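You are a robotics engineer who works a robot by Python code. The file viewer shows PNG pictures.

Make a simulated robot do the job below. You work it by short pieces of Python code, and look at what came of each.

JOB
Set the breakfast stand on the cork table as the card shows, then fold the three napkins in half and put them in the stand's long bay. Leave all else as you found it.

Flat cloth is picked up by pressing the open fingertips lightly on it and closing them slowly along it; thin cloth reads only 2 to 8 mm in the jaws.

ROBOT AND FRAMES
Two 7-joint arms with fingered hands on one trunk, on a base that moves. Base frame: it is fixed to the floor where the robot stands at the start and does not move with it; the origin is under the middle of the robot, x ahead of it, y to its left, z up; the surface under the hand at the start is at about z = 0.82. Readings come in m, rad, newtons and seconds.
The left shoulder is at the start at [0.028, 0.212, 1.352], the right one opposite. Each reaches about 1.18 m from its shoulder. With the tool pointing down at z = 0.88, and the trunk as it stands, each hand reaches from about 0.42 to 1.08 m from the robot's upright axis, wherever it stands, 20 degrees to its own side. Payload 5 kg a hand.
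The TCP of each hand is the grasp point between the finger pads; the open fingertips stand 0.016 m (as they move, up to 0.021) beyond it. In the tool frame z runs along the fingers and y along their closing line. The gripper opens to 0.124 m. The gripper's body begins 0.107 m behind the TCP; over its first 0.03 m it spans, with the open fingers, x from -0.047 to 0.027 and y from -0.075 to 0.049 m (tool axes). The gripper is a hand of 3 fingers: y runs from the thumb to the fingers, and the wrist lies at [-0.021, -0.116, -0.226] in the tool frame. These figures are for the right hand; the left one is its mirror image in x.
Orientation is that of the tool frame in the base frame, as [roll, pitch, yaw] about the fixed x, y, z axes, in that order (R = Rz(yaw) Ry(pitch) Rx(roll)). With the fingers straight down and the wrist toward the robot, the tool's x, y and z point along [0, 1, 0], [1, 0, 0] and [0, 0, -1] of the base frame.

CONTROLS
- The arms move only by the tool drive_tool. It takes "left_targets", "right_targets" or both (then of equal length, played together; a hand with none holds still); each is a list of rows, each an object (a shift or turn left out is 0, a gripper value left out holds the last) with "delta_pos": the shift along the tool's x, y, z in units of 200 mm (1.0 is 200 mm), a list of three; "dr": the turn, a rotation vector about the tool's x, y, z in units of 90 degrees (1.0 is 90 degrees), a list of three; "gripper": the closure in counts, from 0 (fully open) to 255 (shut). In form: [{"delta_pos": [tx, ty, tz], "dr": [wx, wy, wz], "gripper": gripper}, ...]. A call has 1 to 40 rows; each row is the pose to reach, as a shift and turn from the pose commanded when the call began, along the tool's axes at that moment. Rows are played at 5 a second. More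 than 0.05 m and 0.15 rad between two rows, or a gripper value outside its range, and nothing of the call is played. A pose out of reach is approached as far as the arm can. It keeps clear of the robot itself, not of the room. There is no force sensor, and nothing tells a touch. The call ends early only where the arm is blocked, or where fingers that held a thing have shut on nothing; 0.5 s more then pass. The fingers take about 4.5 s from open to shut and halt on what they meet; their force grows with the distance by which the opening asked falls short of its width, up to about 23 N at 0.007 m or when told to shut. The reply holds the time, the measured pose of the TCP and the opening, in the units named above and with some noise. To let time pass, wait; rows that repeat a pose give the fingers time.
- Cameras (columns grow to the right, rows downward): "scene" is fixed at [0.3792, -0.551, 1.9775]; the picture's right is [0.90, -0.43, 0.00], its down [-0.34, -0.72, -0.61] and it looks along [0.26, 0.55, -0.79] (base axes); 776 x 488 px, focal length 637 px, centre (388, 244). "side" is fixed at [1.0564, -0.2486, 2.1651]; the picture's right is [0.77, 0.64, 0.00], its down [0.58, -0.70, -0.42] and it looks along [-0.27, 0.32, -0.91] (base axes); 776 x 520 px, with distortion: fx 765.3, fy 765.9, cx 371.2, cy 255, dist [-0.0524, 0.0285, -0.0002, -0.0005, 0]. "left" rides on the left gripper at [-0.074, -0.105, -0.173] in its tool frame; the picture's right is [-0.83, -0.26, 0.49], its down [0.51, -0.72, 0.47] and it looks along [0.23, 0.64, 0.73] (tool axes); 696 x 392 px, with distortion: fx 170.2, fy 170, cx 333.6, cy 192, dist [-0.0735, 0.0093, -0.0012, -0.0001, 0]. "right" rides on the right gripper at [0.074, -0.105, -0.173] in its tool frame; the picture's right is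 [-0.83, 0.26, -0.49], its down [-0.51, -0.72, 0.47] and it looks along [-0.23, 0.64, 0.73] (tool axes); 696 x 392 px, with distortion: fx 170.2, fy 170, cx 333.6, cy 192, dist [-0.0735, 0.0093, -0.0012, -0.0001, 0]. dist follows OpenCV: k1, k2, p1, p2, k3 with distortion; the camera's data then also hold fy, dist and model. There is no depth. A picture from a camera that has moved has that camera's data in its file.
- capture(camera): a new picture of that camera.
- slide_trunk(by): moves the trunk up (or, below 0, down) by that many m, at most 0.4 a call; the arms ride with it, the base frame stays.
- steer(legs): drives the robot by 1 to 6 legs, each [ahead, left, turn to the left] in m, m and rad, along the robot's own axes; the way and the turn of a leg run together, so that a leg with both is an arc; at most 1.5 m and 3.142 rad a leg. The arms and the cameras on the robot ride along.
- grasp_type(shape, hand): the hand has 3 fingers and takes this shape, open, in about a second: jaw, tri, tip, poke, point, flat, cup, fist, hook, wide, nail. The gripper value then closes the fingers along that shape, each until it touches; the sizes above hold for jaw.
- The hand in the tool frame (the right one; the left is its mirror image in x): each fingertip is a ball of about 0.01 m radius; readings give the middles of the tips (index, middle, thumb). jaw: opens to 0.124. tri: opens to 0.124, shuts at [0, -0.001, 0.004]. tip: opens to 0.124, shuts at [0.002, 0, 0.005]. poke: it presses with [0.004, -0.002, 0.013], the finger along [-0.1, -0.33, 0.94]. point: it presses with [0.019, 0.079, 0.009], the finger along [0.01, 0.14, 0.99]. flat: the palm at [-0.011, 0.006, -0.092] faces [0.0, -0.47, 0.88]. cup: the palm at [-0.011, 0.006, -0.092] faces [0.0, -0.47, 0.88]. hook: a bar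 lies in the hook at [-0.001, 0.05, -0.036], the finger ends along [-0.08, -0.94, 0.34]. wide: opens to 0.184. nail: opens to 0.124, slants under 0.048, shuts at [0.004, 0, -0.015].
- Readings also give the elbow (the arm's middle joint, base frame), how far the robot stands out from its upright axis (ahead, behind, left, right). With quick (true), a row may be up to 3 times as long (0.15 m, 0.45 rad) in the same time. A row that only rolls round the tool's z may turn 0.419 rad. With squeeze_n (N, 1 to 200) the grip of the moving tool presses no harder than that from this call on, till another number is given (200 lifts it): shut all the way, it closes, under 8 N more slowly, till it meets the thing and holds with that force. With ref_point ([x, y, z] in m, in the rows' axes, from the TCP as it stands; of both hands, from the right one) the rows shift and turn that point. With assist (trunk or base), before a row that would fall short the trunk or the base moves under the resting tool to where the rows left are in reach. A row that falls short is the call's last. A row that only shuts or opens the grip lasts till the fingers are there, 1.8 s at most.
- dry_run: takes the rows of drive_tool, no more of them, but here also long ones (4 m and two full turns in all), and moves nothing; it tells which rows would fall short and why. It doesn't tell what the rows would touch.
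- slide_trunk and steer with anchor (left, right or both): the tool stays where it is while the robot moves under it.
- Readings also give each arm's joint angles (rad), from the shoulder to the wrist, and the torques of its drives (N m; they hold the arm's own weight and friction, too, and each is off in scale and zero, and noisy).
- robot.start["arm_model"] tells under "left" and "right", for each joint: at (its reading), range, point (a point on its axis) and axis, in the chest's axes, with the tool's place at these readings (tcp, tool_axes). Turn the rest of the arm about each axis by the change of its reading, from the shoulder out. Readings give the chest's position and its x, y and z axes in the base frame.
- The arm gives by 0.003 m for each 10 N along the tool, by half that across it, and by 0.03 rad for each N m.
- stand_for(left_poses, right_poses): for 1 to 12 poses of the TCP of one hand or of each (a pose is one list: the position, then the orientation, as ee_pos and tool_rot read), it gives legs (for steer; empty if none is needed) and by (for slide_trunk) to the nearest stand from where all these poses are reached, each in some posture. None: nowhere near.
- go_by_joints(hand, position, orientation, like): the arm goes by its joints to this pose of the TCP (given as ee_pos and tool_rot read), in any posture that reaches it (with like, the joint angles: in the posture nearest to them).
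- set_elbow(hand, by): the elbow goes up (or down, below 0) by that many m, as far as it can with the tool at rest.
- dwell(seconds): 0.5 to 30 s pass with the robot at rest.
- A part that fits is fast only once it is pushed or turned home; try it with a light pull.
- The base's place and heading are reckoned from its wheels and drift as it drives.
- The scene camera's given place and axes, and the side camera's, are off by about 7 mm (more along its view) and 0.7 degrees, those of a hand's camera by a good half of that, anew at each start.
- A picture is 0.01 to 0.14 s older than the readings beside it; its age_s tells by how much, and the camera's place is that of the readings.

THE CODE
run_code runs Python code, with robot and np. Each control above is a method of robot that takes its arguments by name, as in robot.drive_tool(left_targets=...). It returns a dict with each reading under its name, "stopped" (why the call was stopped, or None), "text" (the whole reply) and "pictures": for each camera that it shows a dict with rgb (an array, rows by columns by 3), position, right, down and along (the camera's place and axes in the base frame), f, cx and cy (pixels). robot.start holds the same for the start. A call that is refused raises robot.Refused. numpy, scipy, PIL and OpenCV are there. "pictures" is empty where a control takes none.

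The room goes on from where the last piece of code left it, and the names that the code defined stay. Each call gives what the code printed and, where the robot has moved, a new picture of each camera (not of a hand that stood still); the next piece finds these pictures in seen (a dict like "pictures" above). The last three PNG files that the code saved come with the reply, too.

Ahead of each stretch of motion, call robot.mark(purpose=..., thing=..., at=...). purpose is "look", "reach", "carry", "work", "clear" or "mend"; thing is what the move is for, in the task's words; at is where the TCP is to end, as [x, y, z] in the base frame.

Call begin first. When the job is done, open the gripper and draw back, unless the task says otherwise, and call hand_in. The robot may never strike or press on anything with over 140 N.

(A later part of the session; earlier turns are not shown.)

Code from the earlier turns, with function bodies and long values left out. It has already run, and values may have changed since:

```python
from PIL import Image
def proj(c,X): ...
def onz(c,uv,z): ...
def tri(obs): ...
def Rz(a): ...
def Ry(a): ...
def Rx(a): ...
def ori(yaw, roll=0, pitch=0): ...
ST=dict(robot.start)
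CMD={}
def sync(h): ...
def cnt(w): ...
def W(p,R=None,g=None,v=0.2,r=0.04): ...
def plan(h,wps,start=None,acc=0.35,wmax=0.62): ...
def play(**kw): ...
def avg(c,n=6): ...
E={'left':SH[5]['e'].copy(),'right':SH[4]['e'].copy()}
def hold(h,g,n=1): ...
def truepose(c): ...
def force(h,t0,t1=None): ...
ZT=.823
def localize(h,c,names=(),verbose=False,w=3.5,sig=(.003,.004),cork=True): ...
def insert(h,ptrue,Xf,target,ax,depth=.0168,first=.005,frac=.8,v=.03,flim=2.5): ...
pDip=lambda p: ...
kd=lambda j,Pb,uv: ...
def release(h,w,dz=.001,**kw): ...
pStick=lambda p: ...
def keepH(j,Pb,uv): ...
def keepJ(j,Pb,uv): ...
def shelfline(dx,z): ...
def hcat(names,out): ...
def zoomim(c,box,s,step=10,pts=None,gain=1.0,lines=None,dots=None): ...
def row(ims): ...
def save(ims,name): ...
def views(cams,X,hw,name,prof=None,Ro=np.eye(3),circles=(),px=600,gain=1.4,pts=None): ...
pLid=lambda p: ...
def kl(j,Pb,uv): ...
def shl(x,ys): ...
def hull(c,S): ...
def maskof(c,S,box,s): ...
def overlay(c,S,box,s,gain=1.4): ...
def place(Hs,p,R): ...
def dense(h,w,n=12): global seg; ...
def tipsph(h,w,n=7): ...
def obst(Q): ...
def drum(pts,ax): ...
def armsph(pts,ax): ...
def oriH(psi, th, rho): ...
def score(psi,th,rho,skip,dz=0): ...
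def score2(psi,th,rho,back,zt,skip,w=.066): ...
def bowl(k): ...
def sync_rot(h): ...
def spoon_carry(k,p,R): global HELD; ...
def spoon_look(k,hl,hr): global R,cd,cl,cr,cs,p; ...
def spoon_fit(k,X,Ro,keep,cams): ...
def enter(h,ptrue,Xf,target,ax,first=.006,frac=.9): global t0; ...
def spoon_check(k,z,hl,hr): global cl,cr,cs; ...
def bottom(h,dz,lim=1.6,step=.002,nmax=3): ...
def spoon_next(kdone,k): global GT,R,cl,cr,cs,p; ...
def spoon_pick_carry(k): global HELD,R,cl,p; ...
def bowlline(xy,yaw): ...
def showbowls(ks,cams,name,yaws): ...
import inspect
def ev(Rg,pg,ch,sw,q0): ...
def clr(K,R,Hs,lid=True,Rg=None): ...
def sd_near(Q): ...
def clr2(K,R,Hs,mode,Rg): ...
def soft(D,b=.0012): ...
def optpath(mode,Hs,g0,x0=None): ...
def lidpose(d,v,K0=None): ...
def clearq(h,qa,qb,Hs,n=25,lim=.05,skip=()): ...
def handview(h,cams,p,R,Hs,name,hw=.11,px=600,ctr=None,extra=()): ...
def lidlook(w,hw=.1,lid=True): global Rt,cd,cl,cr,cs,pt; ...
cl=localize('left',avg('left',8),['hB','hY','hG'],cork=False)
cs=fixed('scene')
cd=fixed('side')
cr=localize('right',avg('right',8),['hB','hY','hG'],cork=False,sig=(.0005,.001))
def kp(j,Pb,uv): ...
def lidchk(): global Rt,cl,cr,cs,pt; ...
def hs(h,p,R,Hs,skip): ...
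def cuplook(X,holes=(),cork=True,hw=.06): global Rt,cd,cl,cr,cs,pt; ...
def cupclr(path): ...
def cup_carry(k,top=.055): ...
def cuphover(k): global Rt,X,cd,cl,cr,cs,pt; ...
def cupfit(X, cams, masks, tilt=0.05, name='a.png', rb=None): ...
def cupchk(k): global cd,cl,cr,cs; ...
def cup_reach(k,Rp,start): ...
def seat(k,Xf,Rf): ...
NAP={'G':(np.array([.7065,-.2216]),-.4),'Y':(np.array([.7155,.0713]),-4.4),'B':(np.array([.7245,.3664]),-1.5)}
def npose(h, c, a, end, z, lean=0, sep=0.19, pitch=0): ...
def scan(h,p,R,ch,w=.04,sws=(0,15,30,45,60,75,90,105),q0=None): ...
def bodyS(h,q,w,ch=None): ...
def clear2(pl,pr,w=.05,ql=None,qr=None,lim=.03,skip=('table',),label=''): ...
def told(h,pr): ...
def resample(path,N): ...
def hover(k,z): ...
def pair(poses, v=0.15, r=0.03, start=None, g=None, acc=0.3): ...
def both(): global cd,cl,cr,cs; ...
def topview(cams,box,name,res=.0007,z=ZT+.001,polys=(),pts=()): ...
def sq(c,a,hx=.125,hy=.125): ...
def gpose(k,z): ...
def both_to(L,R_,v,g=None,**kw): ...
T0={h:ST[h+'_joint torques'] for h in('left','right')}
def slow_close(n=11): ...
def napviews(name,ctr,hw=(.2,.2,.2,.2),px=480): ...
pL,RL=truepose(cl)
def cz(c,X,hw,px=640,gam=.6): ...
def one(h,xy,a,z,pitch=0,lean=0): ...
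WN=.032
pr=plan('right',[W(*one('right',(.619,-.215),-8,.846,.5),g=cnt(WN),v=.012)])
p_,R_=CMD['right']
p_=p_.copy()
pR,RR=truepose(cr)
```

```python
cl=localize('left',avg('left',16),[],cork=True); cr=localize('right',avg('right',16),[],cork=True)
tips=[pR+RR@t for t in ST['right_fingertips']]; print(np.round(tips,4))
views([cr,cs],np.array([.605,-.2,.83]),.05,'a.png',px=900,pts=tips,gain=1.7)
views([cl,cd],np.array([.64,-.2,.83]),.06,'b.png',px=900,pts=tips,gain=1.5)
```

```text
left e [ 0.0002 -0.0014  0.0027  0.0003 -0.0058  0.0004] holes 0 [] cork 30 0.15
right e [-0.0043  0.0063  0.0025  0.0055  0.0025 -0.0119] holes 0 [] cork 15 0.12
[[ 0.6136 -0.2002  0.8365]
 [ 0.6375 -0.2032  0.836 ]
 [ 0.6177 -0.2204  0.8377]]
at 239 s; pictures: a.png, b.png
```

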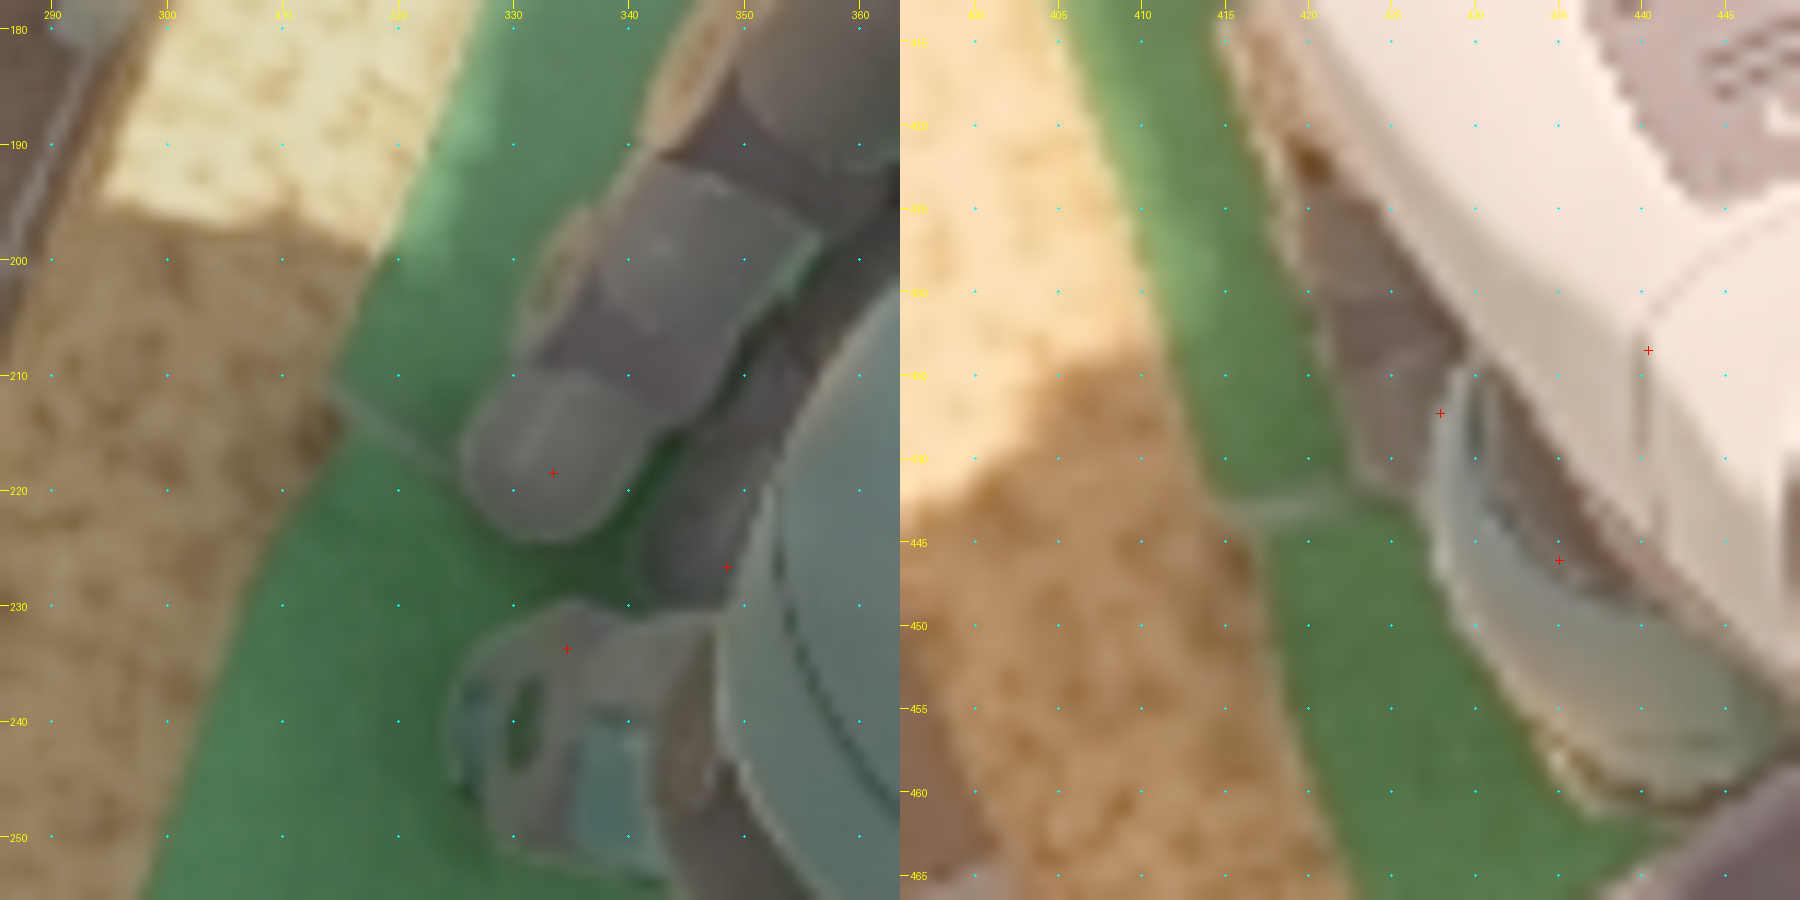

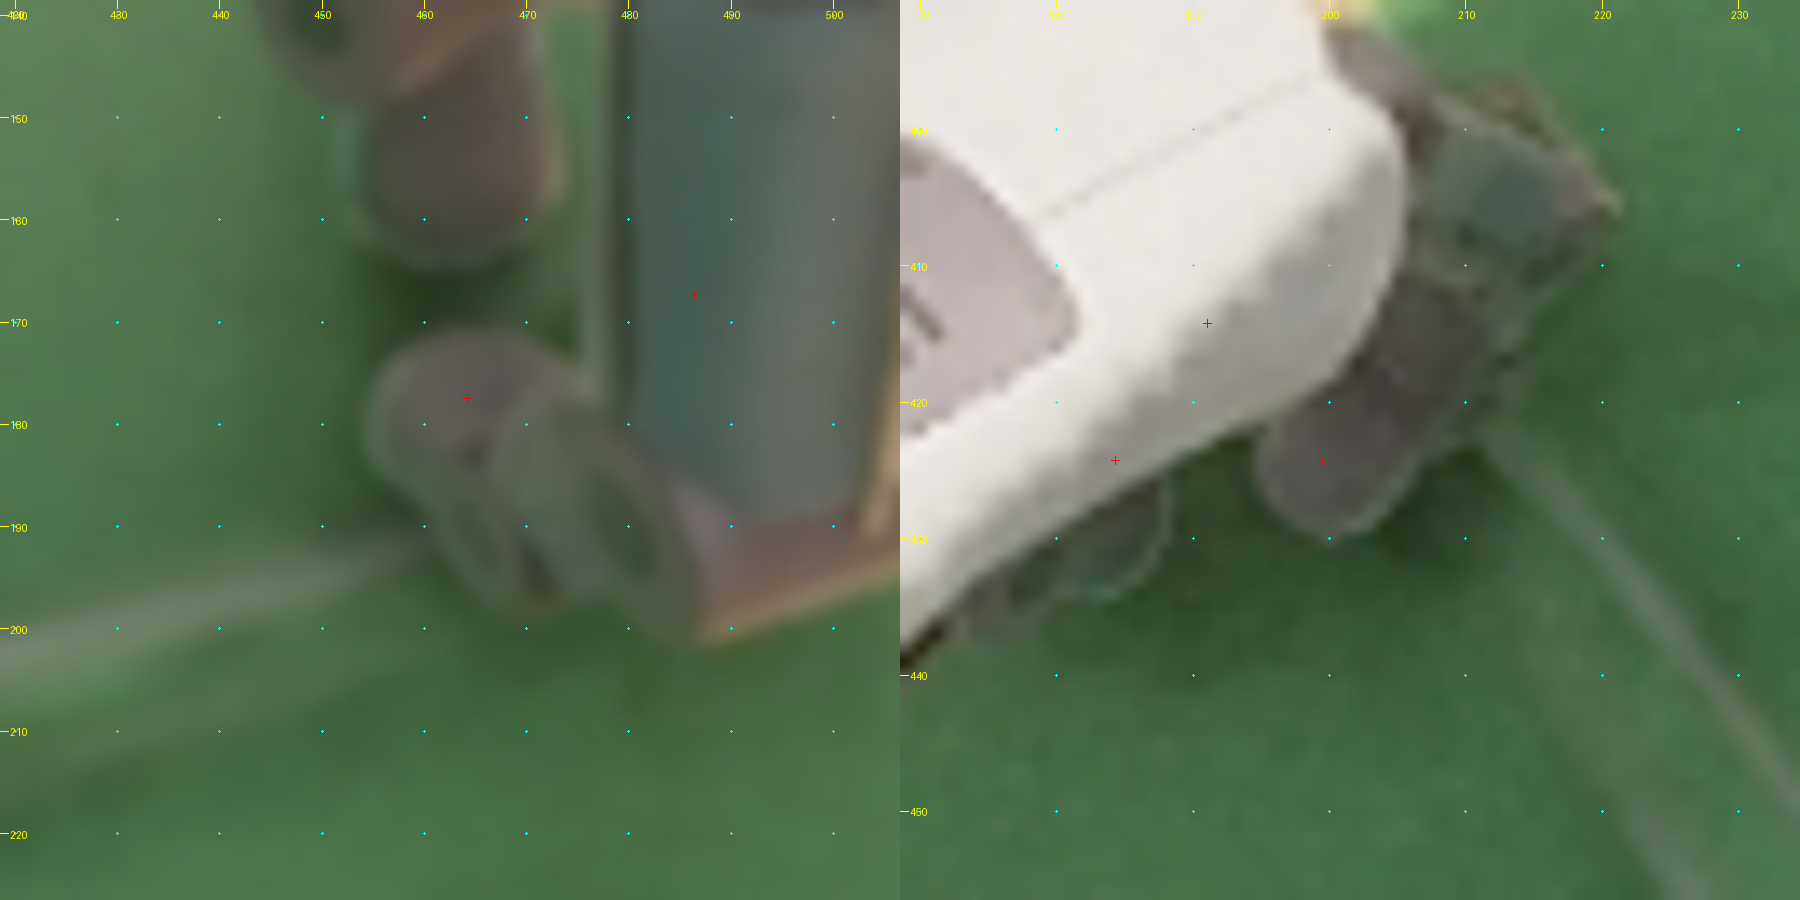

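```python
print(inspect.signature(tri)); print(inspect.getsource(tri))
try: print(tri([cr,cs],[(314,211.5),(414.5,443)]))
except Exception as e: print(e, tri([(cr,(314,211.5)),(cs,(414.5,443))]))
for uv in [(315.5,216),(309,224.5),(319,199)]: print(uv,onz(cr,np.array([uv]),ZT+.001))
```

```text
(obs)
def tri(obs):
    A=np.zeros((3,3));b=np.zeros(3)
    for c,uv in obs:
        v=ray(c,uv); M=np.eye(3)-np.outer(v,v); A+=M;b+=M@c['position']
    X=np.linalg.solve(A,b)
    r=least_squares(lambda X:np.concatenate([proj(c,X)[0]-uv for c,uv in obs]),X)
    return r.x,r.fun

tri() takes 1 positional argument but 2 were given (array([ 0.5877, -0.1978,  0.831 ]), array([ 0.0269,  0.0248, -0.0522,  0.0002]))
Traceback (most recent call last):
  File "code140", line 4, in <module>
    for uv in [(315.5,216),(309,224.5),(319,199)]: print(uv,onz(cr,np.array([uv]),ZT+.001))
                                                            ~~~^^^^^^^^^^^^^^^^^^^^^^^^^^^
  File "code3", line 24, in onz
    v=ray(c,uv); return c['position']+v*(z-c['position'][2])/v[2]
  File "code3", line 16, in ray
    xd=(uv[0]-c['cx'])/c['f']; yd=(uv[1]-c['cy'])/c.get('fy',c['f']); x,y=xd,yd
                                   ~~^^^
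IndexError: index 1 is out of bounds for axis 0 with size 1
at 239 s; pictures: none, as the robot has not moved
```

```python
robot.mark(purpose='mend',thing='green napkin',at=[.805,-.159,.85])
WN=.05; g=cnt(WN); E['left'][:3]=[.0002,-.001,.0027]; E['right'][:3]=[-.004,.0055,.0022]
pL,RL=CMD['left']; pR,RR=CMD['right']
r=play(left=[(pL,RL,None),(pL,RL,None),(pL,RL,g)],right=[(pR+[0,0,.007],RR,None),(pR+[0,0,.014],RR,None),(pR+[0,0,.014],RR,g)]); sync('left')
print(ST['left_fingertips'],ST['right_fingertips'])
both(); topview([cl,cr,cs,cd],(.54,.88,-.39,-.06),'a.png',polys=[sq(*NAP['G'])])
```

```text
STOPPED: stopped in row 1 (right hand): the held thing left the tool; the commanded pose is now the measured one
clock: 239.2
left_ee_pos: [0.8008, -0.2232, 0.8551]
left_tool_rot: [3.125, 0.004, -0.016]
left_gripper_width: 0.0042
left_shape: jaw
left_fingertips: [[-0.008, 0.0092, 0.0039], [0.0158, 0.0092, 0.0026], [0.0012, -0.0042, 0.0005]]
left_joint angles: [0.934, 0.49, -1.072, 1.831, 1.182, -1.162, -0.552]
left_joint torques: [35.72, 4.21, 13.4, 11.2, 0.49, 0.78, 0.53]
left_elbow: [0.5931, 0.2701, 1.029]
right_ee_pos: [0.6234, -0.2201, 0.8405]
right_tool_rot: [-3.135, -0.003, 3.007]
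right_gripper_width: 0.012
right_shape: jaw
right_fingertips: [[0.0077, 0.0162, 0.0049], [-0.0154, 0.0146, 0.0052], [-0.0003, -0.0181, 0.004]]
right_joint angles: [0.494, 0.923, -0.88, 2.314, 1.004, -1.054, -0.401]
right_joint torques: [22.83, 16.54, 14.76, 11.44, 0.63, 1.09, 0.2]
right_elbow: [0.4018, -0.7161, 1.058]
left joints allow a turn about the tool's z of: [2.967, -1.92]
right joints allow a turn about the tool's z of: [2.443, -1.92]
trunk travel left (down, up): [-0.535, 0.029]
robot x, y, heading: [0.2706, -0.1418, 0.006]
stands out: [0.61, 0.26, 0.5, 0.67]
chest position: [0.2797, -0.1401, 1.3566]
chest axes: [[0.9729, 0.0021, -0.231], [-0.0021, 1.0, 0.0], [0.231, 0.0005, 0.9729]]
stopped in row 1 (right hand): the held thing left the tool; the commanded pose is now the measured one
left pos [ 0.8008 -0.2232  0.8551] err mm [ 0.3 -0.4 -0.4] rot err [0.    0.002 0.   ] w 0.0042 elbow [0.5931, 0.2701, 1.029] q [0.934, 0.49, -1.072, 1.831, 1.182, -1.162, -0.552] t 239.2
right pos [ 0.6234 -0.2201  0.8405] err mm [ 0.4 -0.6 -9.9] rot err [0.003 0.003 0.005] w 0.012 elbow [0.4018, -0.7161, 1.058] q [0.494, 0.923, -0.88, 2.314, 1.004, -1.054, -0.401] t 239.2
[[-0.008, 0.0092, 0.0039], [0.0158, 0.0092, 0.0026], [0.0012, -0.0042, 0.0005]] [[0.0077, 0.0162, 0.0049], [-0.0154, 0.0146, 0.0052], [-0.0003, -0.0181, 0.004]]
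left e [ 0.0003 -0.0014  0.0027  0.0004 -0.0057  0.0005] holes 0 [] cork 30 0.13
right e [-0.0042  0.0064  0.0024  0.0054  0.0026 -0.0121] holes 0 [] cork 16 0.1
left true [ 0.8014 -0.2239  0.8578] true-cmd [ 0.0006 -0.0007  0.0027]
right true [ 0.6202 -0.2138  0.8427] true-cmd [-0.0028  0.0057 -0.0077]
at 239 s; pictures: scene, right, side, a.png
```

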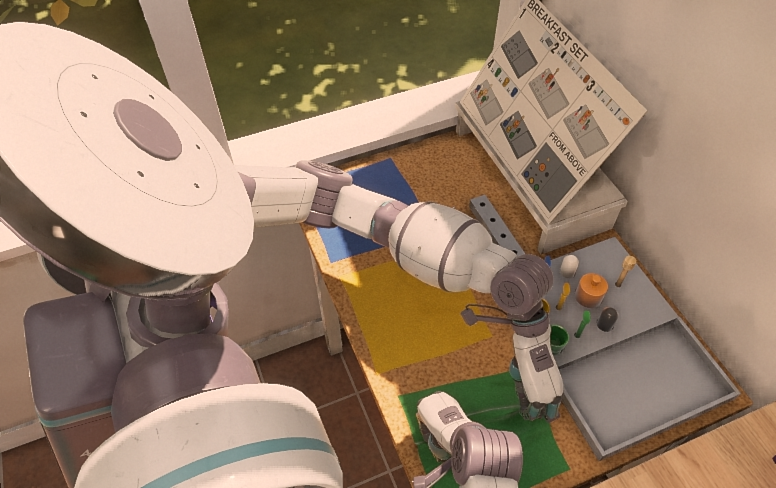

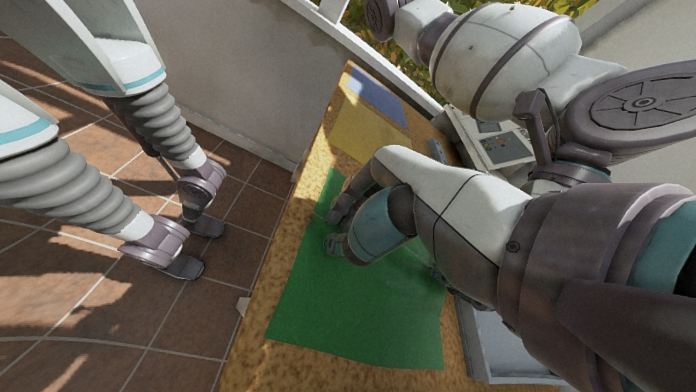

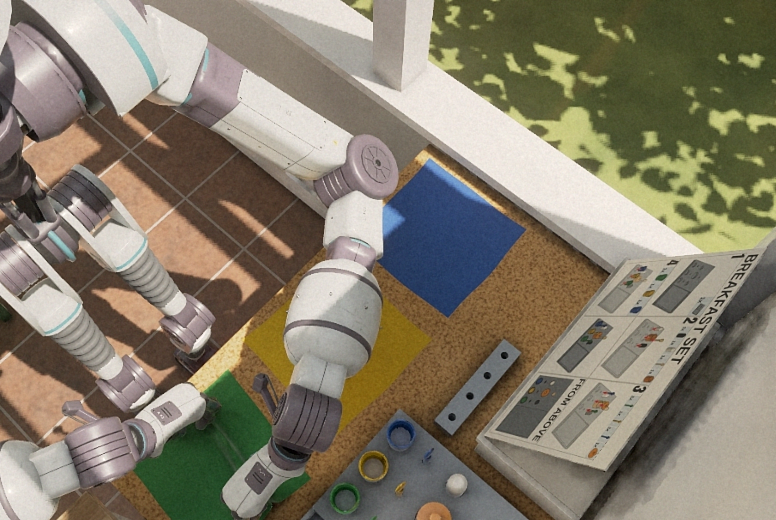

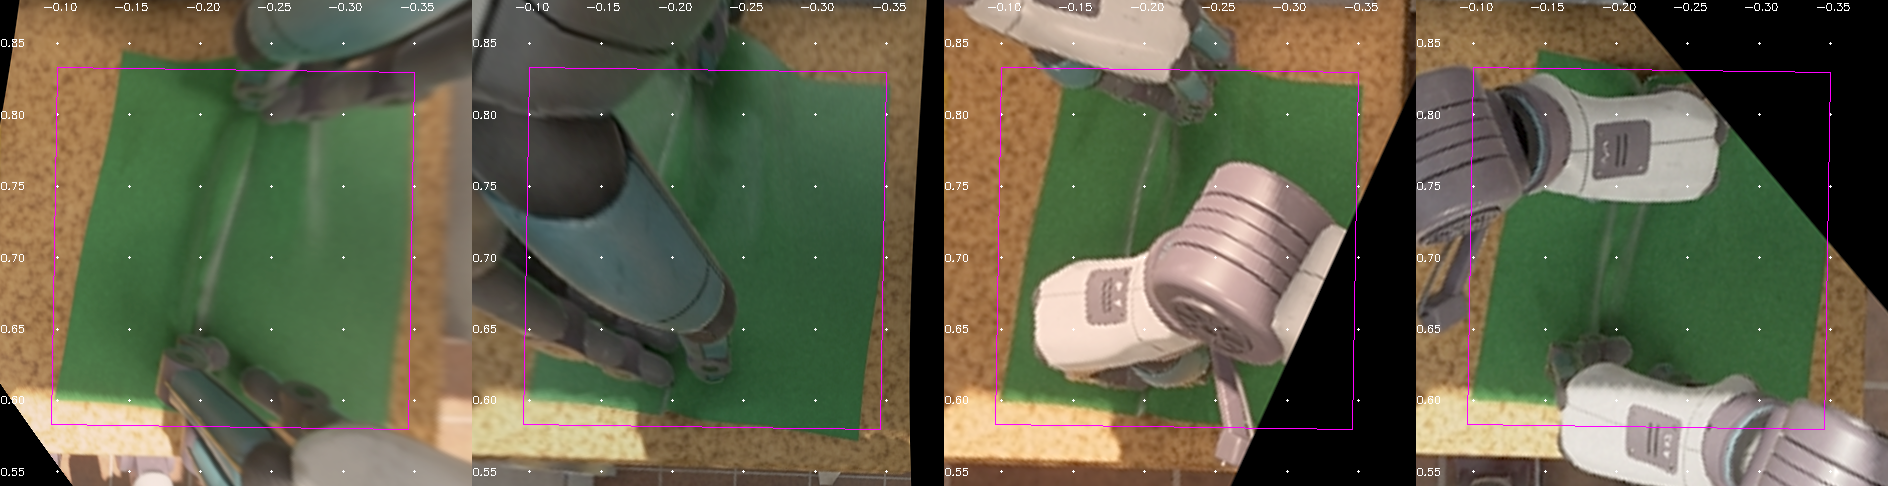

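```python
sync('left'); sync('right'); pL,RL=CMD['left']; pR,RR=CMD['right']
r=play(left=[(pL,RL,g),(pL,RL,g)],right=[(pR+[0,0,.008],RR,None),(pR+[0,0,.01],RR,g)])
if r['stopped']: sync('left'); sync('right')
print(ST['left_fingertips'],ST['right_fingertips'])
both(); topview([cl,cr,cs,cd],(.54,.88,-.39,-.06),'a.png',polys=[sq(*NAP['G'])])
```

```text
left pos [ 0.7999 -0.2229  0.8552] err mm [-0.9  0.3  0.1] rot err [0. 0. 0.] w 0.0484 elbow [0.592, 0.2711, 1.029] q [0.932, 0.492, -1.072, 1.833, 1.182, -1.162, -0.552] t 240.9
right pos [ 0.6234 -0.2201  0.8506] err mm [0.  0.  0.1] rot err [0. 0. 0.] w 0.0479 elbow [0.4049, -0.7181, 1.06] q [0.504, 0.927, -0.873, 2.33, 1.012, -1.068, -0.389] t 240.9
[[-0.0082, 0.0349, 0.0052], [0.0157, 0.034, 0.0054], [-0.0002, -0.0366, 0.0037]] [[0.0084, 0.0348, 0.0057], [-0.0155, 0.034, 0.0055], [-0.0006, -0.0365, 0.0042]]
left e [ 0.0003 -0.0015  0.0024  0.0007 -0.0055  0.0006] holes 0 [] cork 29 0.15
right e [-0.0041  0.0061  0.0024  0.0053  0.0028 -0.0117] holes 0 [] cork 15 0.12
left true [ 0.8004 -0.2237  0.8578] true-cmd [-0.0004 -0.0005  0.0027]
right true [ 0.6203 -0.2141  0.8529] true-cmd [-0.0031  0.006   0.0024]
at 241 s; pictures: scene, right, left, side, a.png
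```

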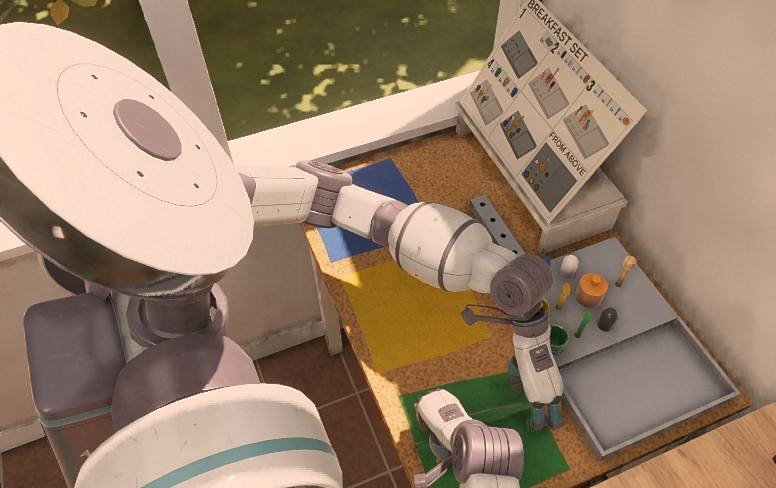

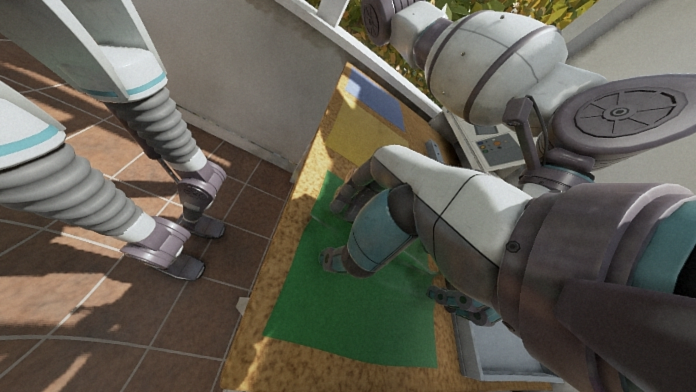

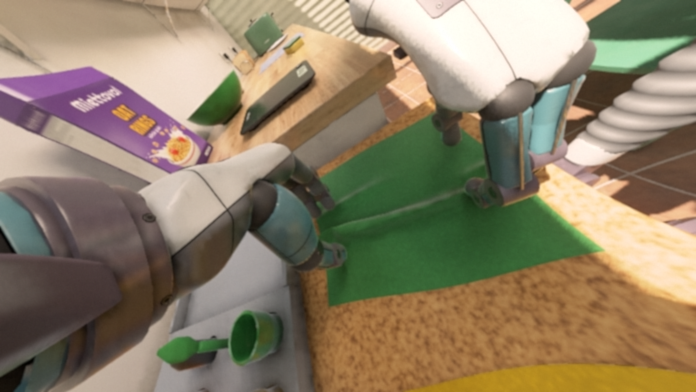

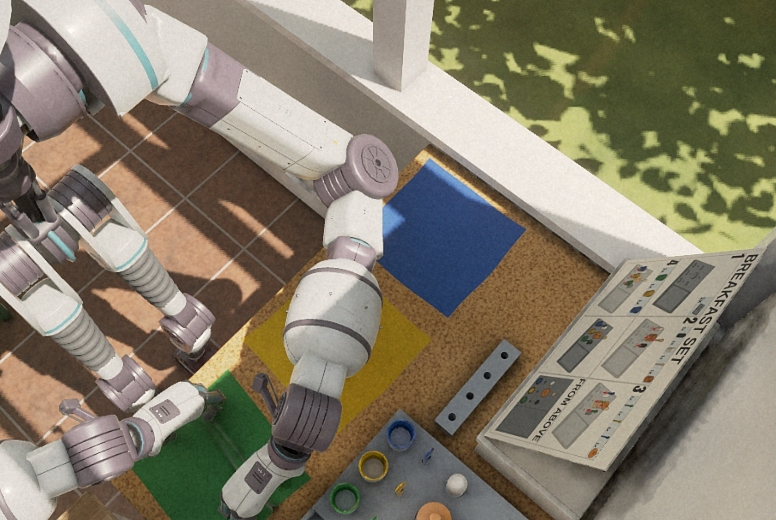

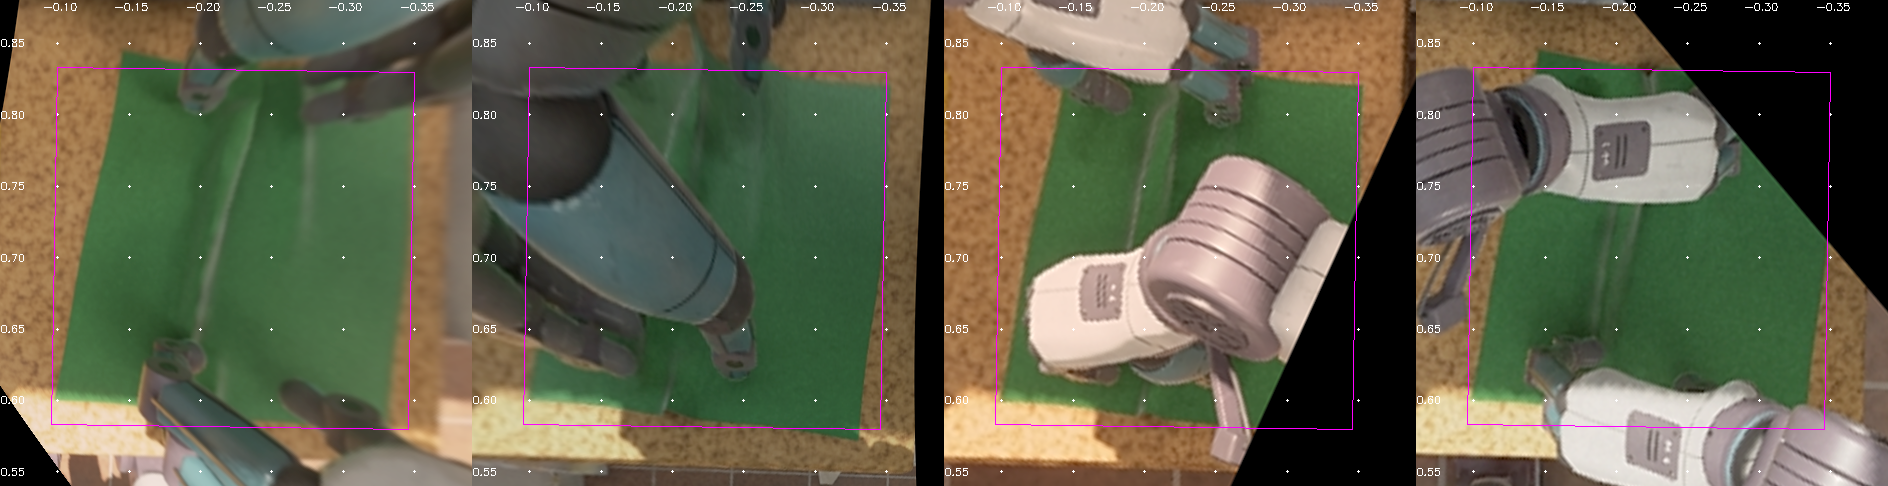

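```python
cl=localize('left',avg('left',16),[],cork=True); cr=localize('right',avg('right',16),[],cork=True)
Image.fromarray(np.vstack([np.hstack([cz(c,[.825,-.235,.83],.06) for c in(cl,cr,cs)]),np.hstack([cz(c,[.6,-.2,.83],.06) for c in(cl,cr,cs)])])).save('b.png')
```

```text
left e [ 0.0003 -0.0015  0.0024  0.0007 -0.0054  0.0006] holes 0 [] cork 29 0.16
right e [-0.0041  0.0061  0.0024  0.0053  0.0027 -0.0116] holes 0 [] cork 15 0.11
at 241 s; pictures: b.png
```

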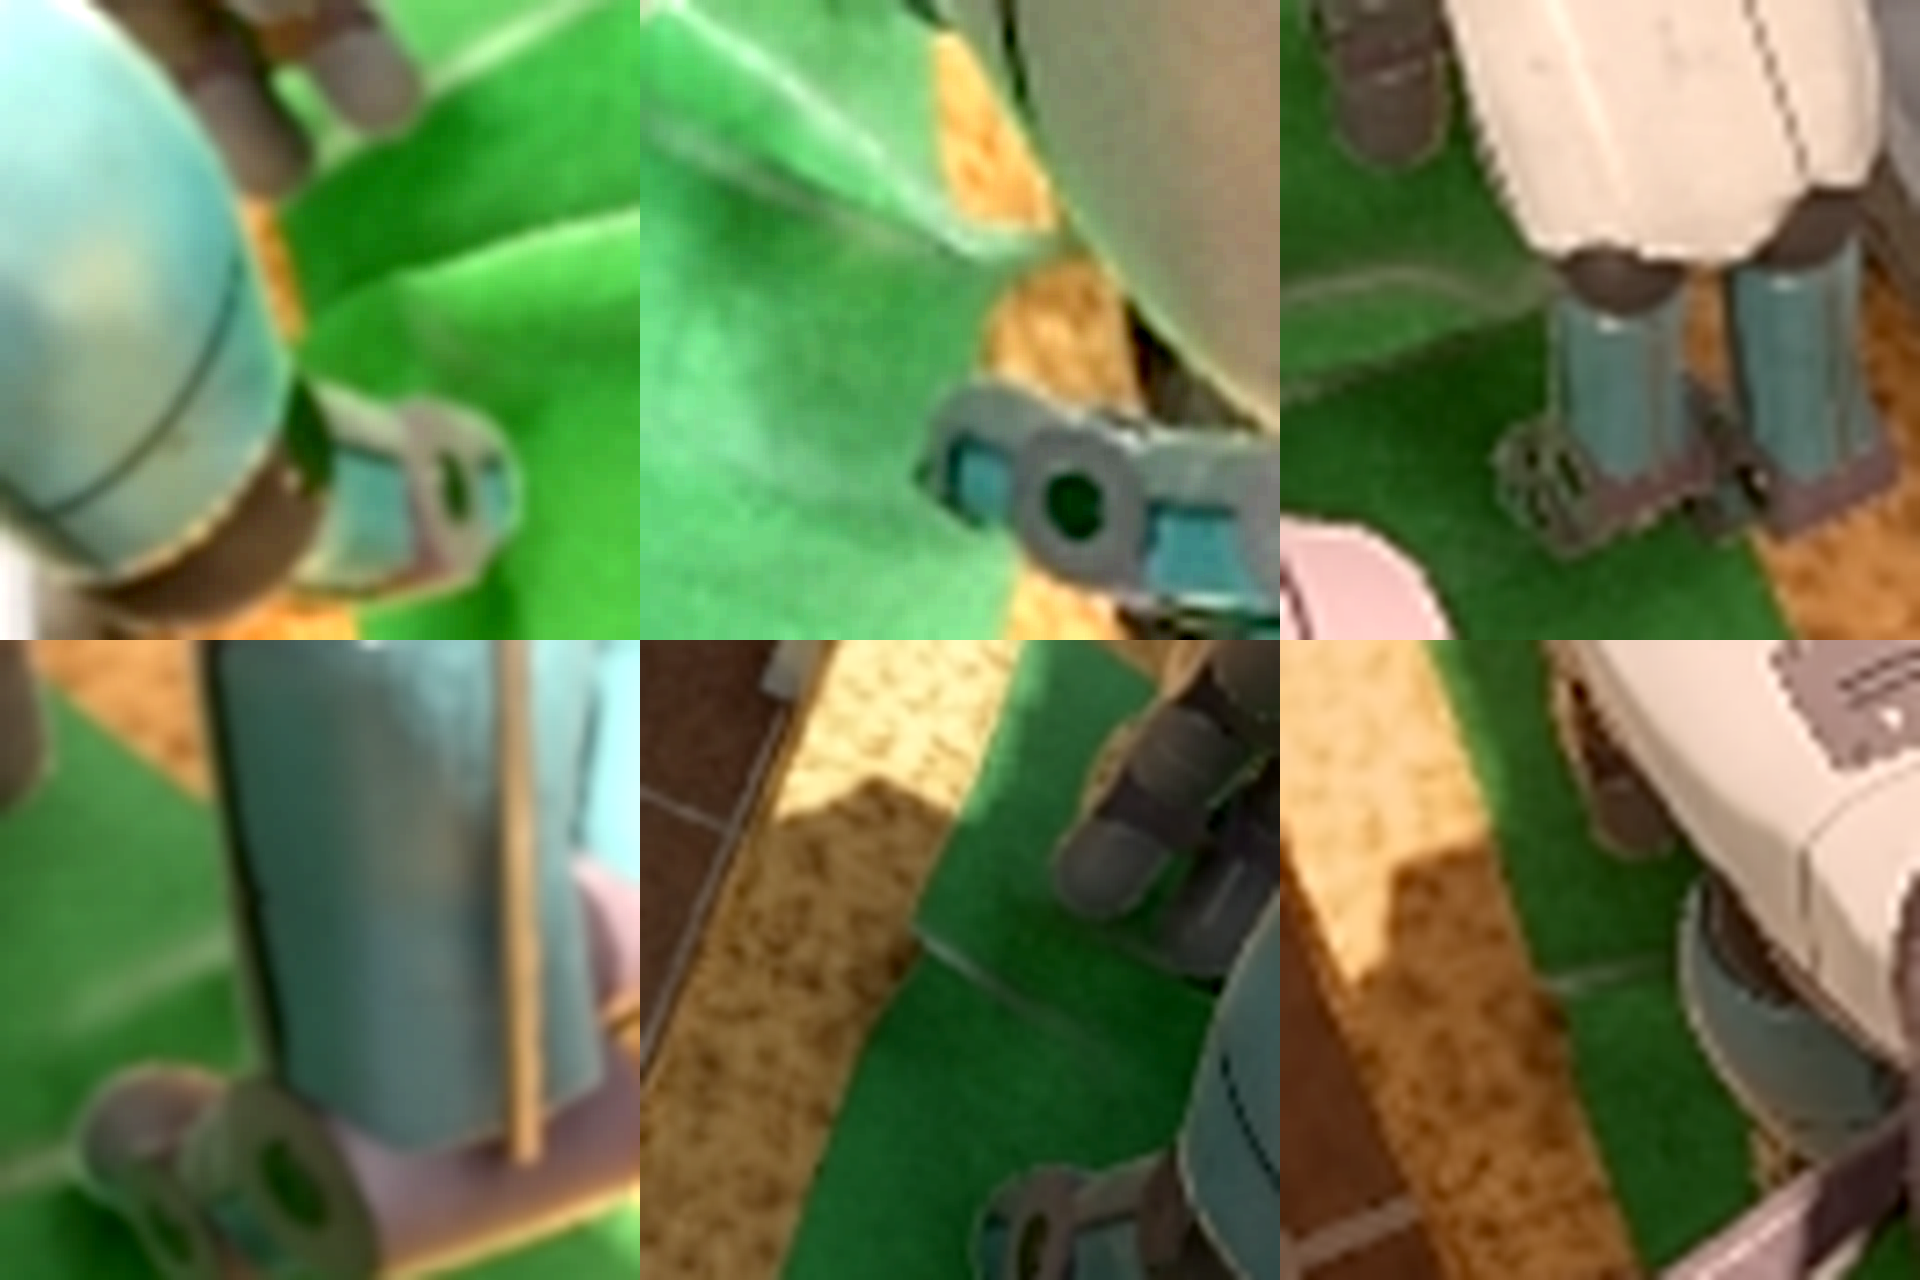

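```python
robot.mark(purpose='mend',thing='green napkin',at=[.803,-.157,.838])
def sm(h,x,y0,dy,zp,yend,aend):
    return plan(h,[W(*one(h,(x,y0),-4,.856,8),v=.08,r=.004),W(*one(h,(x,y0),-4,zp,8),v=.03,r=0),W(*one(h,(x,y0+dy),-4,zp,8),v=.025 if h=='left' else .012,r=0),W(*one(h,(x,y0+dy),-4,.858,8),v=.05,r=.004)])
pl_=sm('left',.803,-.2,.042,.841,0,0); pr_=sm('right',.62,-.167,.018,.842,0,0); print(len(pl_),len(pr_))
clear2(pl_,pr_,lim=.03)
r=play(left=pl_,right=pr_)
if r['stopped']: sync('left'); sync('right')
both(); topview([cl,cr,cs,cd],(.54,.88,-.39,-.04),'a.png',polys=[sq(*NAP['G'])])
```

```text
17 16
 rows 17 | l sw 55..58 end 58 lim 0.67(j4) | r sw 53..63 end 53 lim 0.18(j4) []
left pos [ 0.8023 -0.1565  0.8554] err mm [-0.5  0.5  0.1] rot err [0.    0.002 0.003] w 0.0515 elbow [0.552, 0.3291, 1.0372] q [0.862, 0.628, -0.981, 1.843, 1.396, -1.093, -0.798] t 244.7
right pos [ 0.6239 -0.1543  0.8563] err mm [-0.1  0.2  0.5] rot err [-0.    -0.004 -0.001] w 0.0512 elbow [0.468, -0.638, 1.0059] q [0.635, 0.703, -0.99, 2.307, 0.876, -1.347, -0.276] t 244.7
left e [ 0.0003 -0.0017  0.0024  0.0004 -0.004   0.001 ] holes 0 [] cork 30 0.12
right e [-0.0049  0.0047  0.0024  0.0038  0.0008 -0.0053] holes 0 [] cork 9 0.1
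left true [ 0.8031 -0.1573  0.8578] true-cmd [ 0.0003 -0.0003  0.0025]
right true [ 0.6203 -0.1497  0.8587] true-cmd [-0.0037  0.0048  0.0029]
at 245 s; pictures: scene, right, left, side
```

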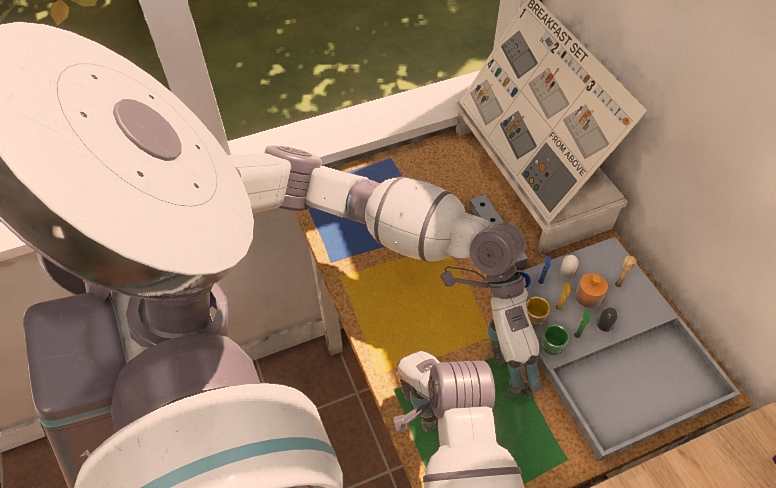

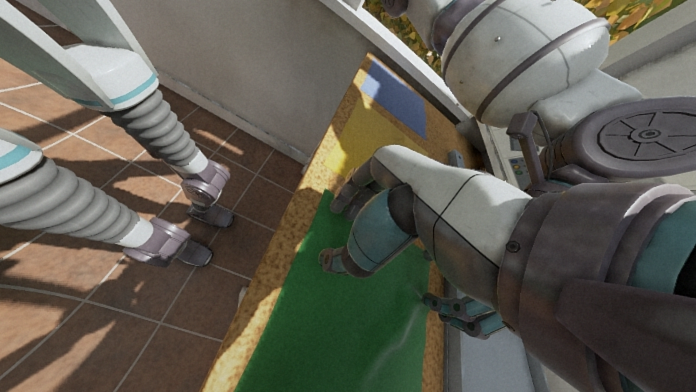

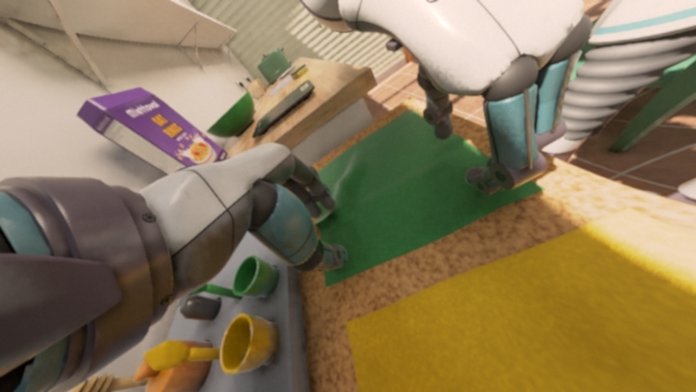

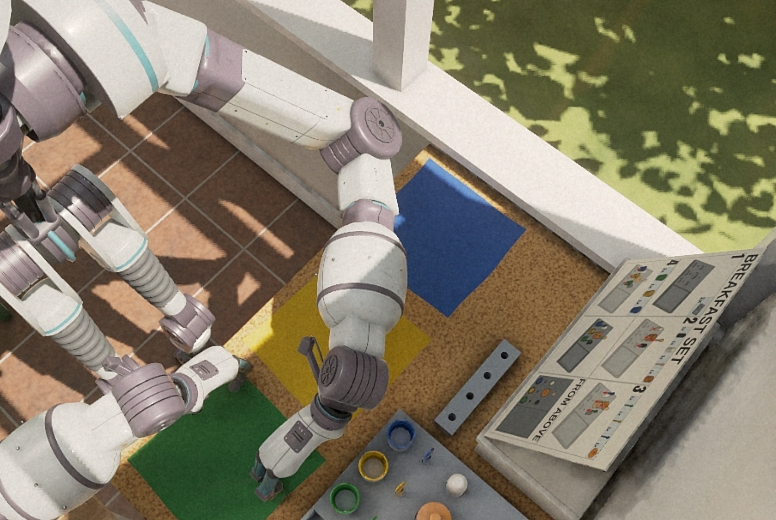

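```python
topview([cl,cr,cs,cd],(.54,.88,-.38,-.05),'d.png',polys=[sq(*NAP['G'])])
Image.fromarray(np.hstack([cz(c,[.81,-.22,.83],.08) for c in(cl,cr,cs)])).save('b.png')
```

```text
at 245 s; pictures: d.png, b.png
```

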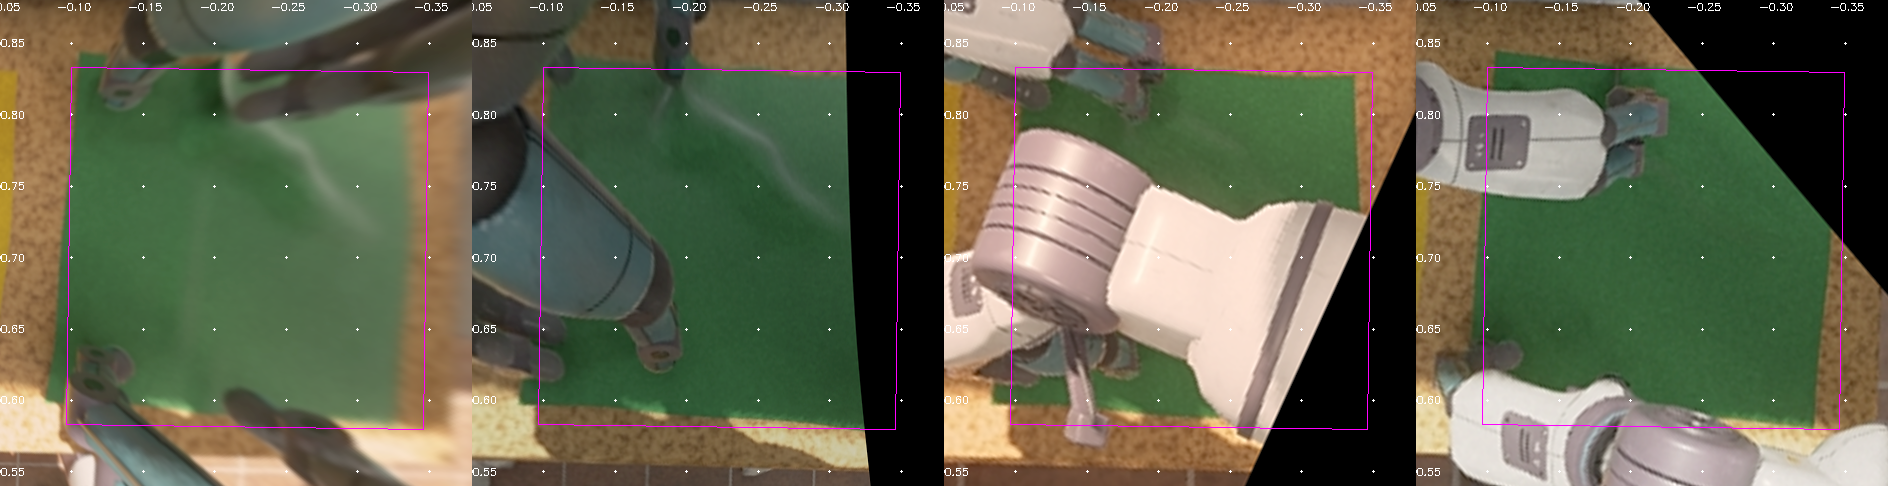

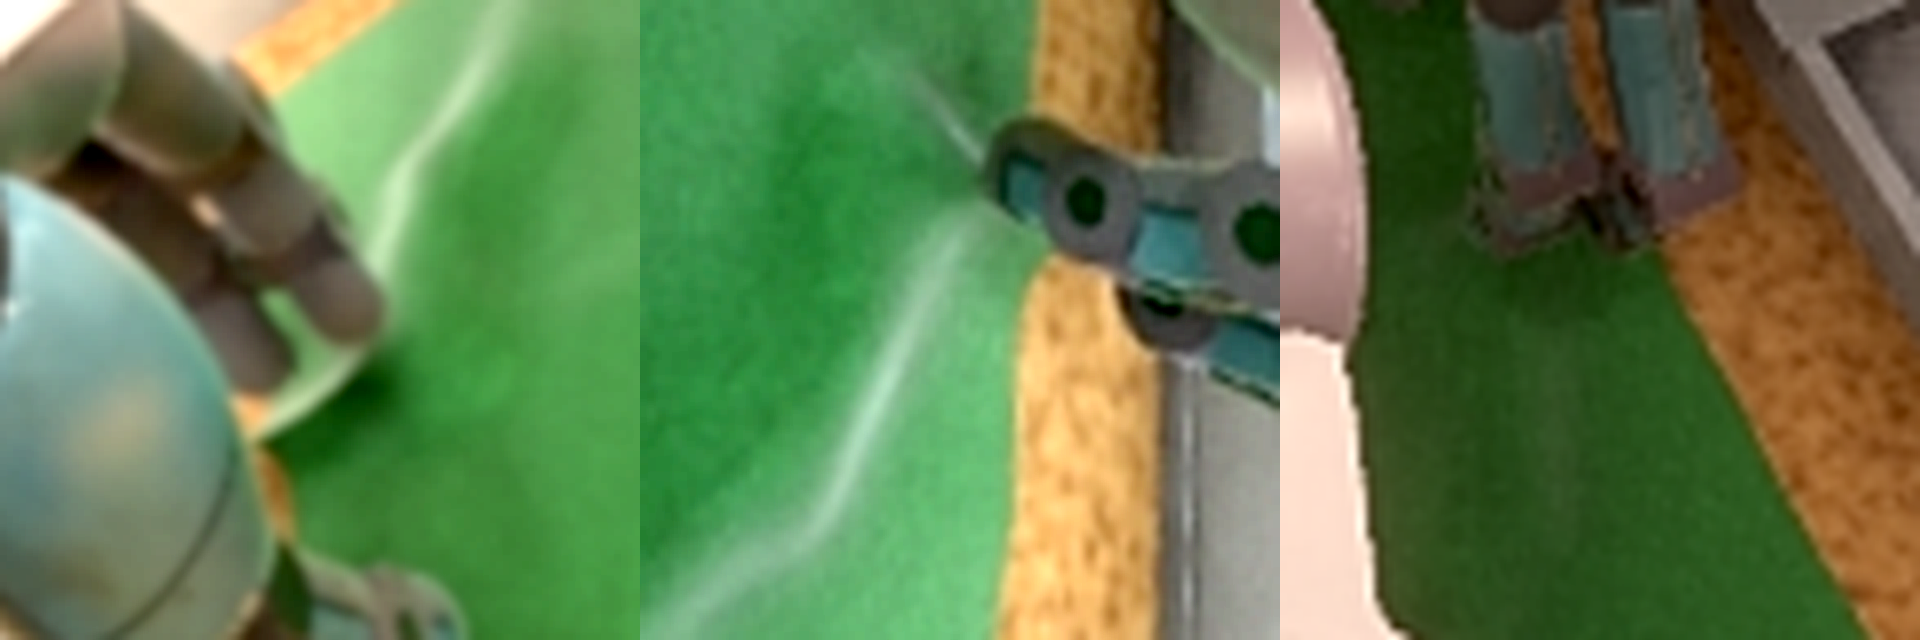

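```python
robot.mark(purpose='reach',thing='green napkin',at=[.803,-.2205,.833])
E['left'][:3]=[.0002,-.0008,.0026]; E['right'][:3]=[-.004,.005,.0022]
PL=(.803,-.2215); PR=(.621,-.2086)
pl_=plan('left',[W(*one('left',(.803,-.17),-4,.868,6),g=cnt(.055),v=.08,r=.008),W(*one('left',PL,-4,.868,0),v=.1,r=.008),W(*one('left',PL,-4,.846,0),v=.05)])
pr_=plan('right',[W(*one('right',PR,-4,.857,0),g=cnt(.05),v=.08,r=.004),W(*one('right',PR,-4,.846,0),v=.04)])
r=play(left=pl_,right=pr_); T0={h:ST[h+'_joint torques'] for h in('left','right')}
L=one('left',PL,-4,.8351,0); R_=one('right',PR,-4,.8357,0); r=both_to(L,R_,.02)
for h in T0: print(h,force(h,T0[h]),ST[h+'_fingertips'])
both(); tips=[truepose(c)[0]+truepose(c)[1]@t for h,c in(('left',cl),('right',cr)) for t in ST[h+'_fingertips']]; print(np.round(tips,4))
topview([cl,cr,cs,cd],(.54,.88,-.38,-.05),'d.png',pts=tips)
```

```text
left pos [ 0.8027 -0.2198  0.8432] err mm [-0.1  0.9 -0.2] rot err [ 0.002 -0.     0.004] w 0.0533 elbow [0.5951, 0.266, 1.0291] q [0.937, 0.483, -1.082, 1.799, 1.201, -1.176, -0.618] t 246.5
right pos [ 0.6252 -0.2135  0.8443] err mm [0.2 0.1 0.5] rot err [-0.003  0.004  0.004] w 0.0508 elbow [0.4142, -0.711, 1.055] q [0.529, 0.906, -0.895, 2.302, 1.054, -1.079, -0.466] t 246.5
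left pos [ 0.8019 -0.2206  0.8356] err mm [-0.9  0.1  3.1] rot err [-0.001 -0.003  0.002] w 0.0535 elbow [0.5929, 0.2647, 1.0261] q [0.929, 0.48, -1.086, 1.787, 1.196, -1.166, -0.63] t 247.3
right pos [ 0.6251 -0.2129  0.837 ] err mm [0.1 0.7 3.5] rot err [-0.002  0.     0.003] w 0.051 elbow [0.4121, -0.71, 1.053] q [0.522, 0.902, -0.901, 2.288, 1.047, -1.066, -0.48] t 247.3
left [1.  0.6 5.5] [[-0.0088, 0.0359, 0.0051], [0.0159, 0.0373, 0.0051], [0.0004, -0.0381, 0.0037]]
right [ 0.7 -2.2 12.4] [[0.0086, 0.0345, 0.0053], [-0.0148, 0.0337, 0.0049], [-0.0006, -0.0365, 0.0042]]
left e [ 0.0003 -0.0015  0.0029  0.0006 -0.005   0.0001] holes 0 [] cork 17 0.2
right e [-0.0045  0.0053  0.0023  0.005   0.003  -0.0081] holes 0 [] cork 8 0.1
left true [ 0.8025 -0.2212  0.8385] true-cmd [-0.0003 -0.0005  0.006 ]
right true [ 0.6217 -0.2075  0.8392] true-cmd [-0.0033  0.0061  0.0057]
[[ 0.7914 -0.2564  0.8332]
 [ 0.8159 -0.2594  0.8334]
 [ 0.8055 -0.1832  0.8349]
 [ 0.6157 -0.1724  0.834 ]
 [ 0.6389 -0.175   0.8344]
 [ 0.6196 -0.2439  0.835 ]]
at 247 s; pictures: scene, right, left, side, d.png
```

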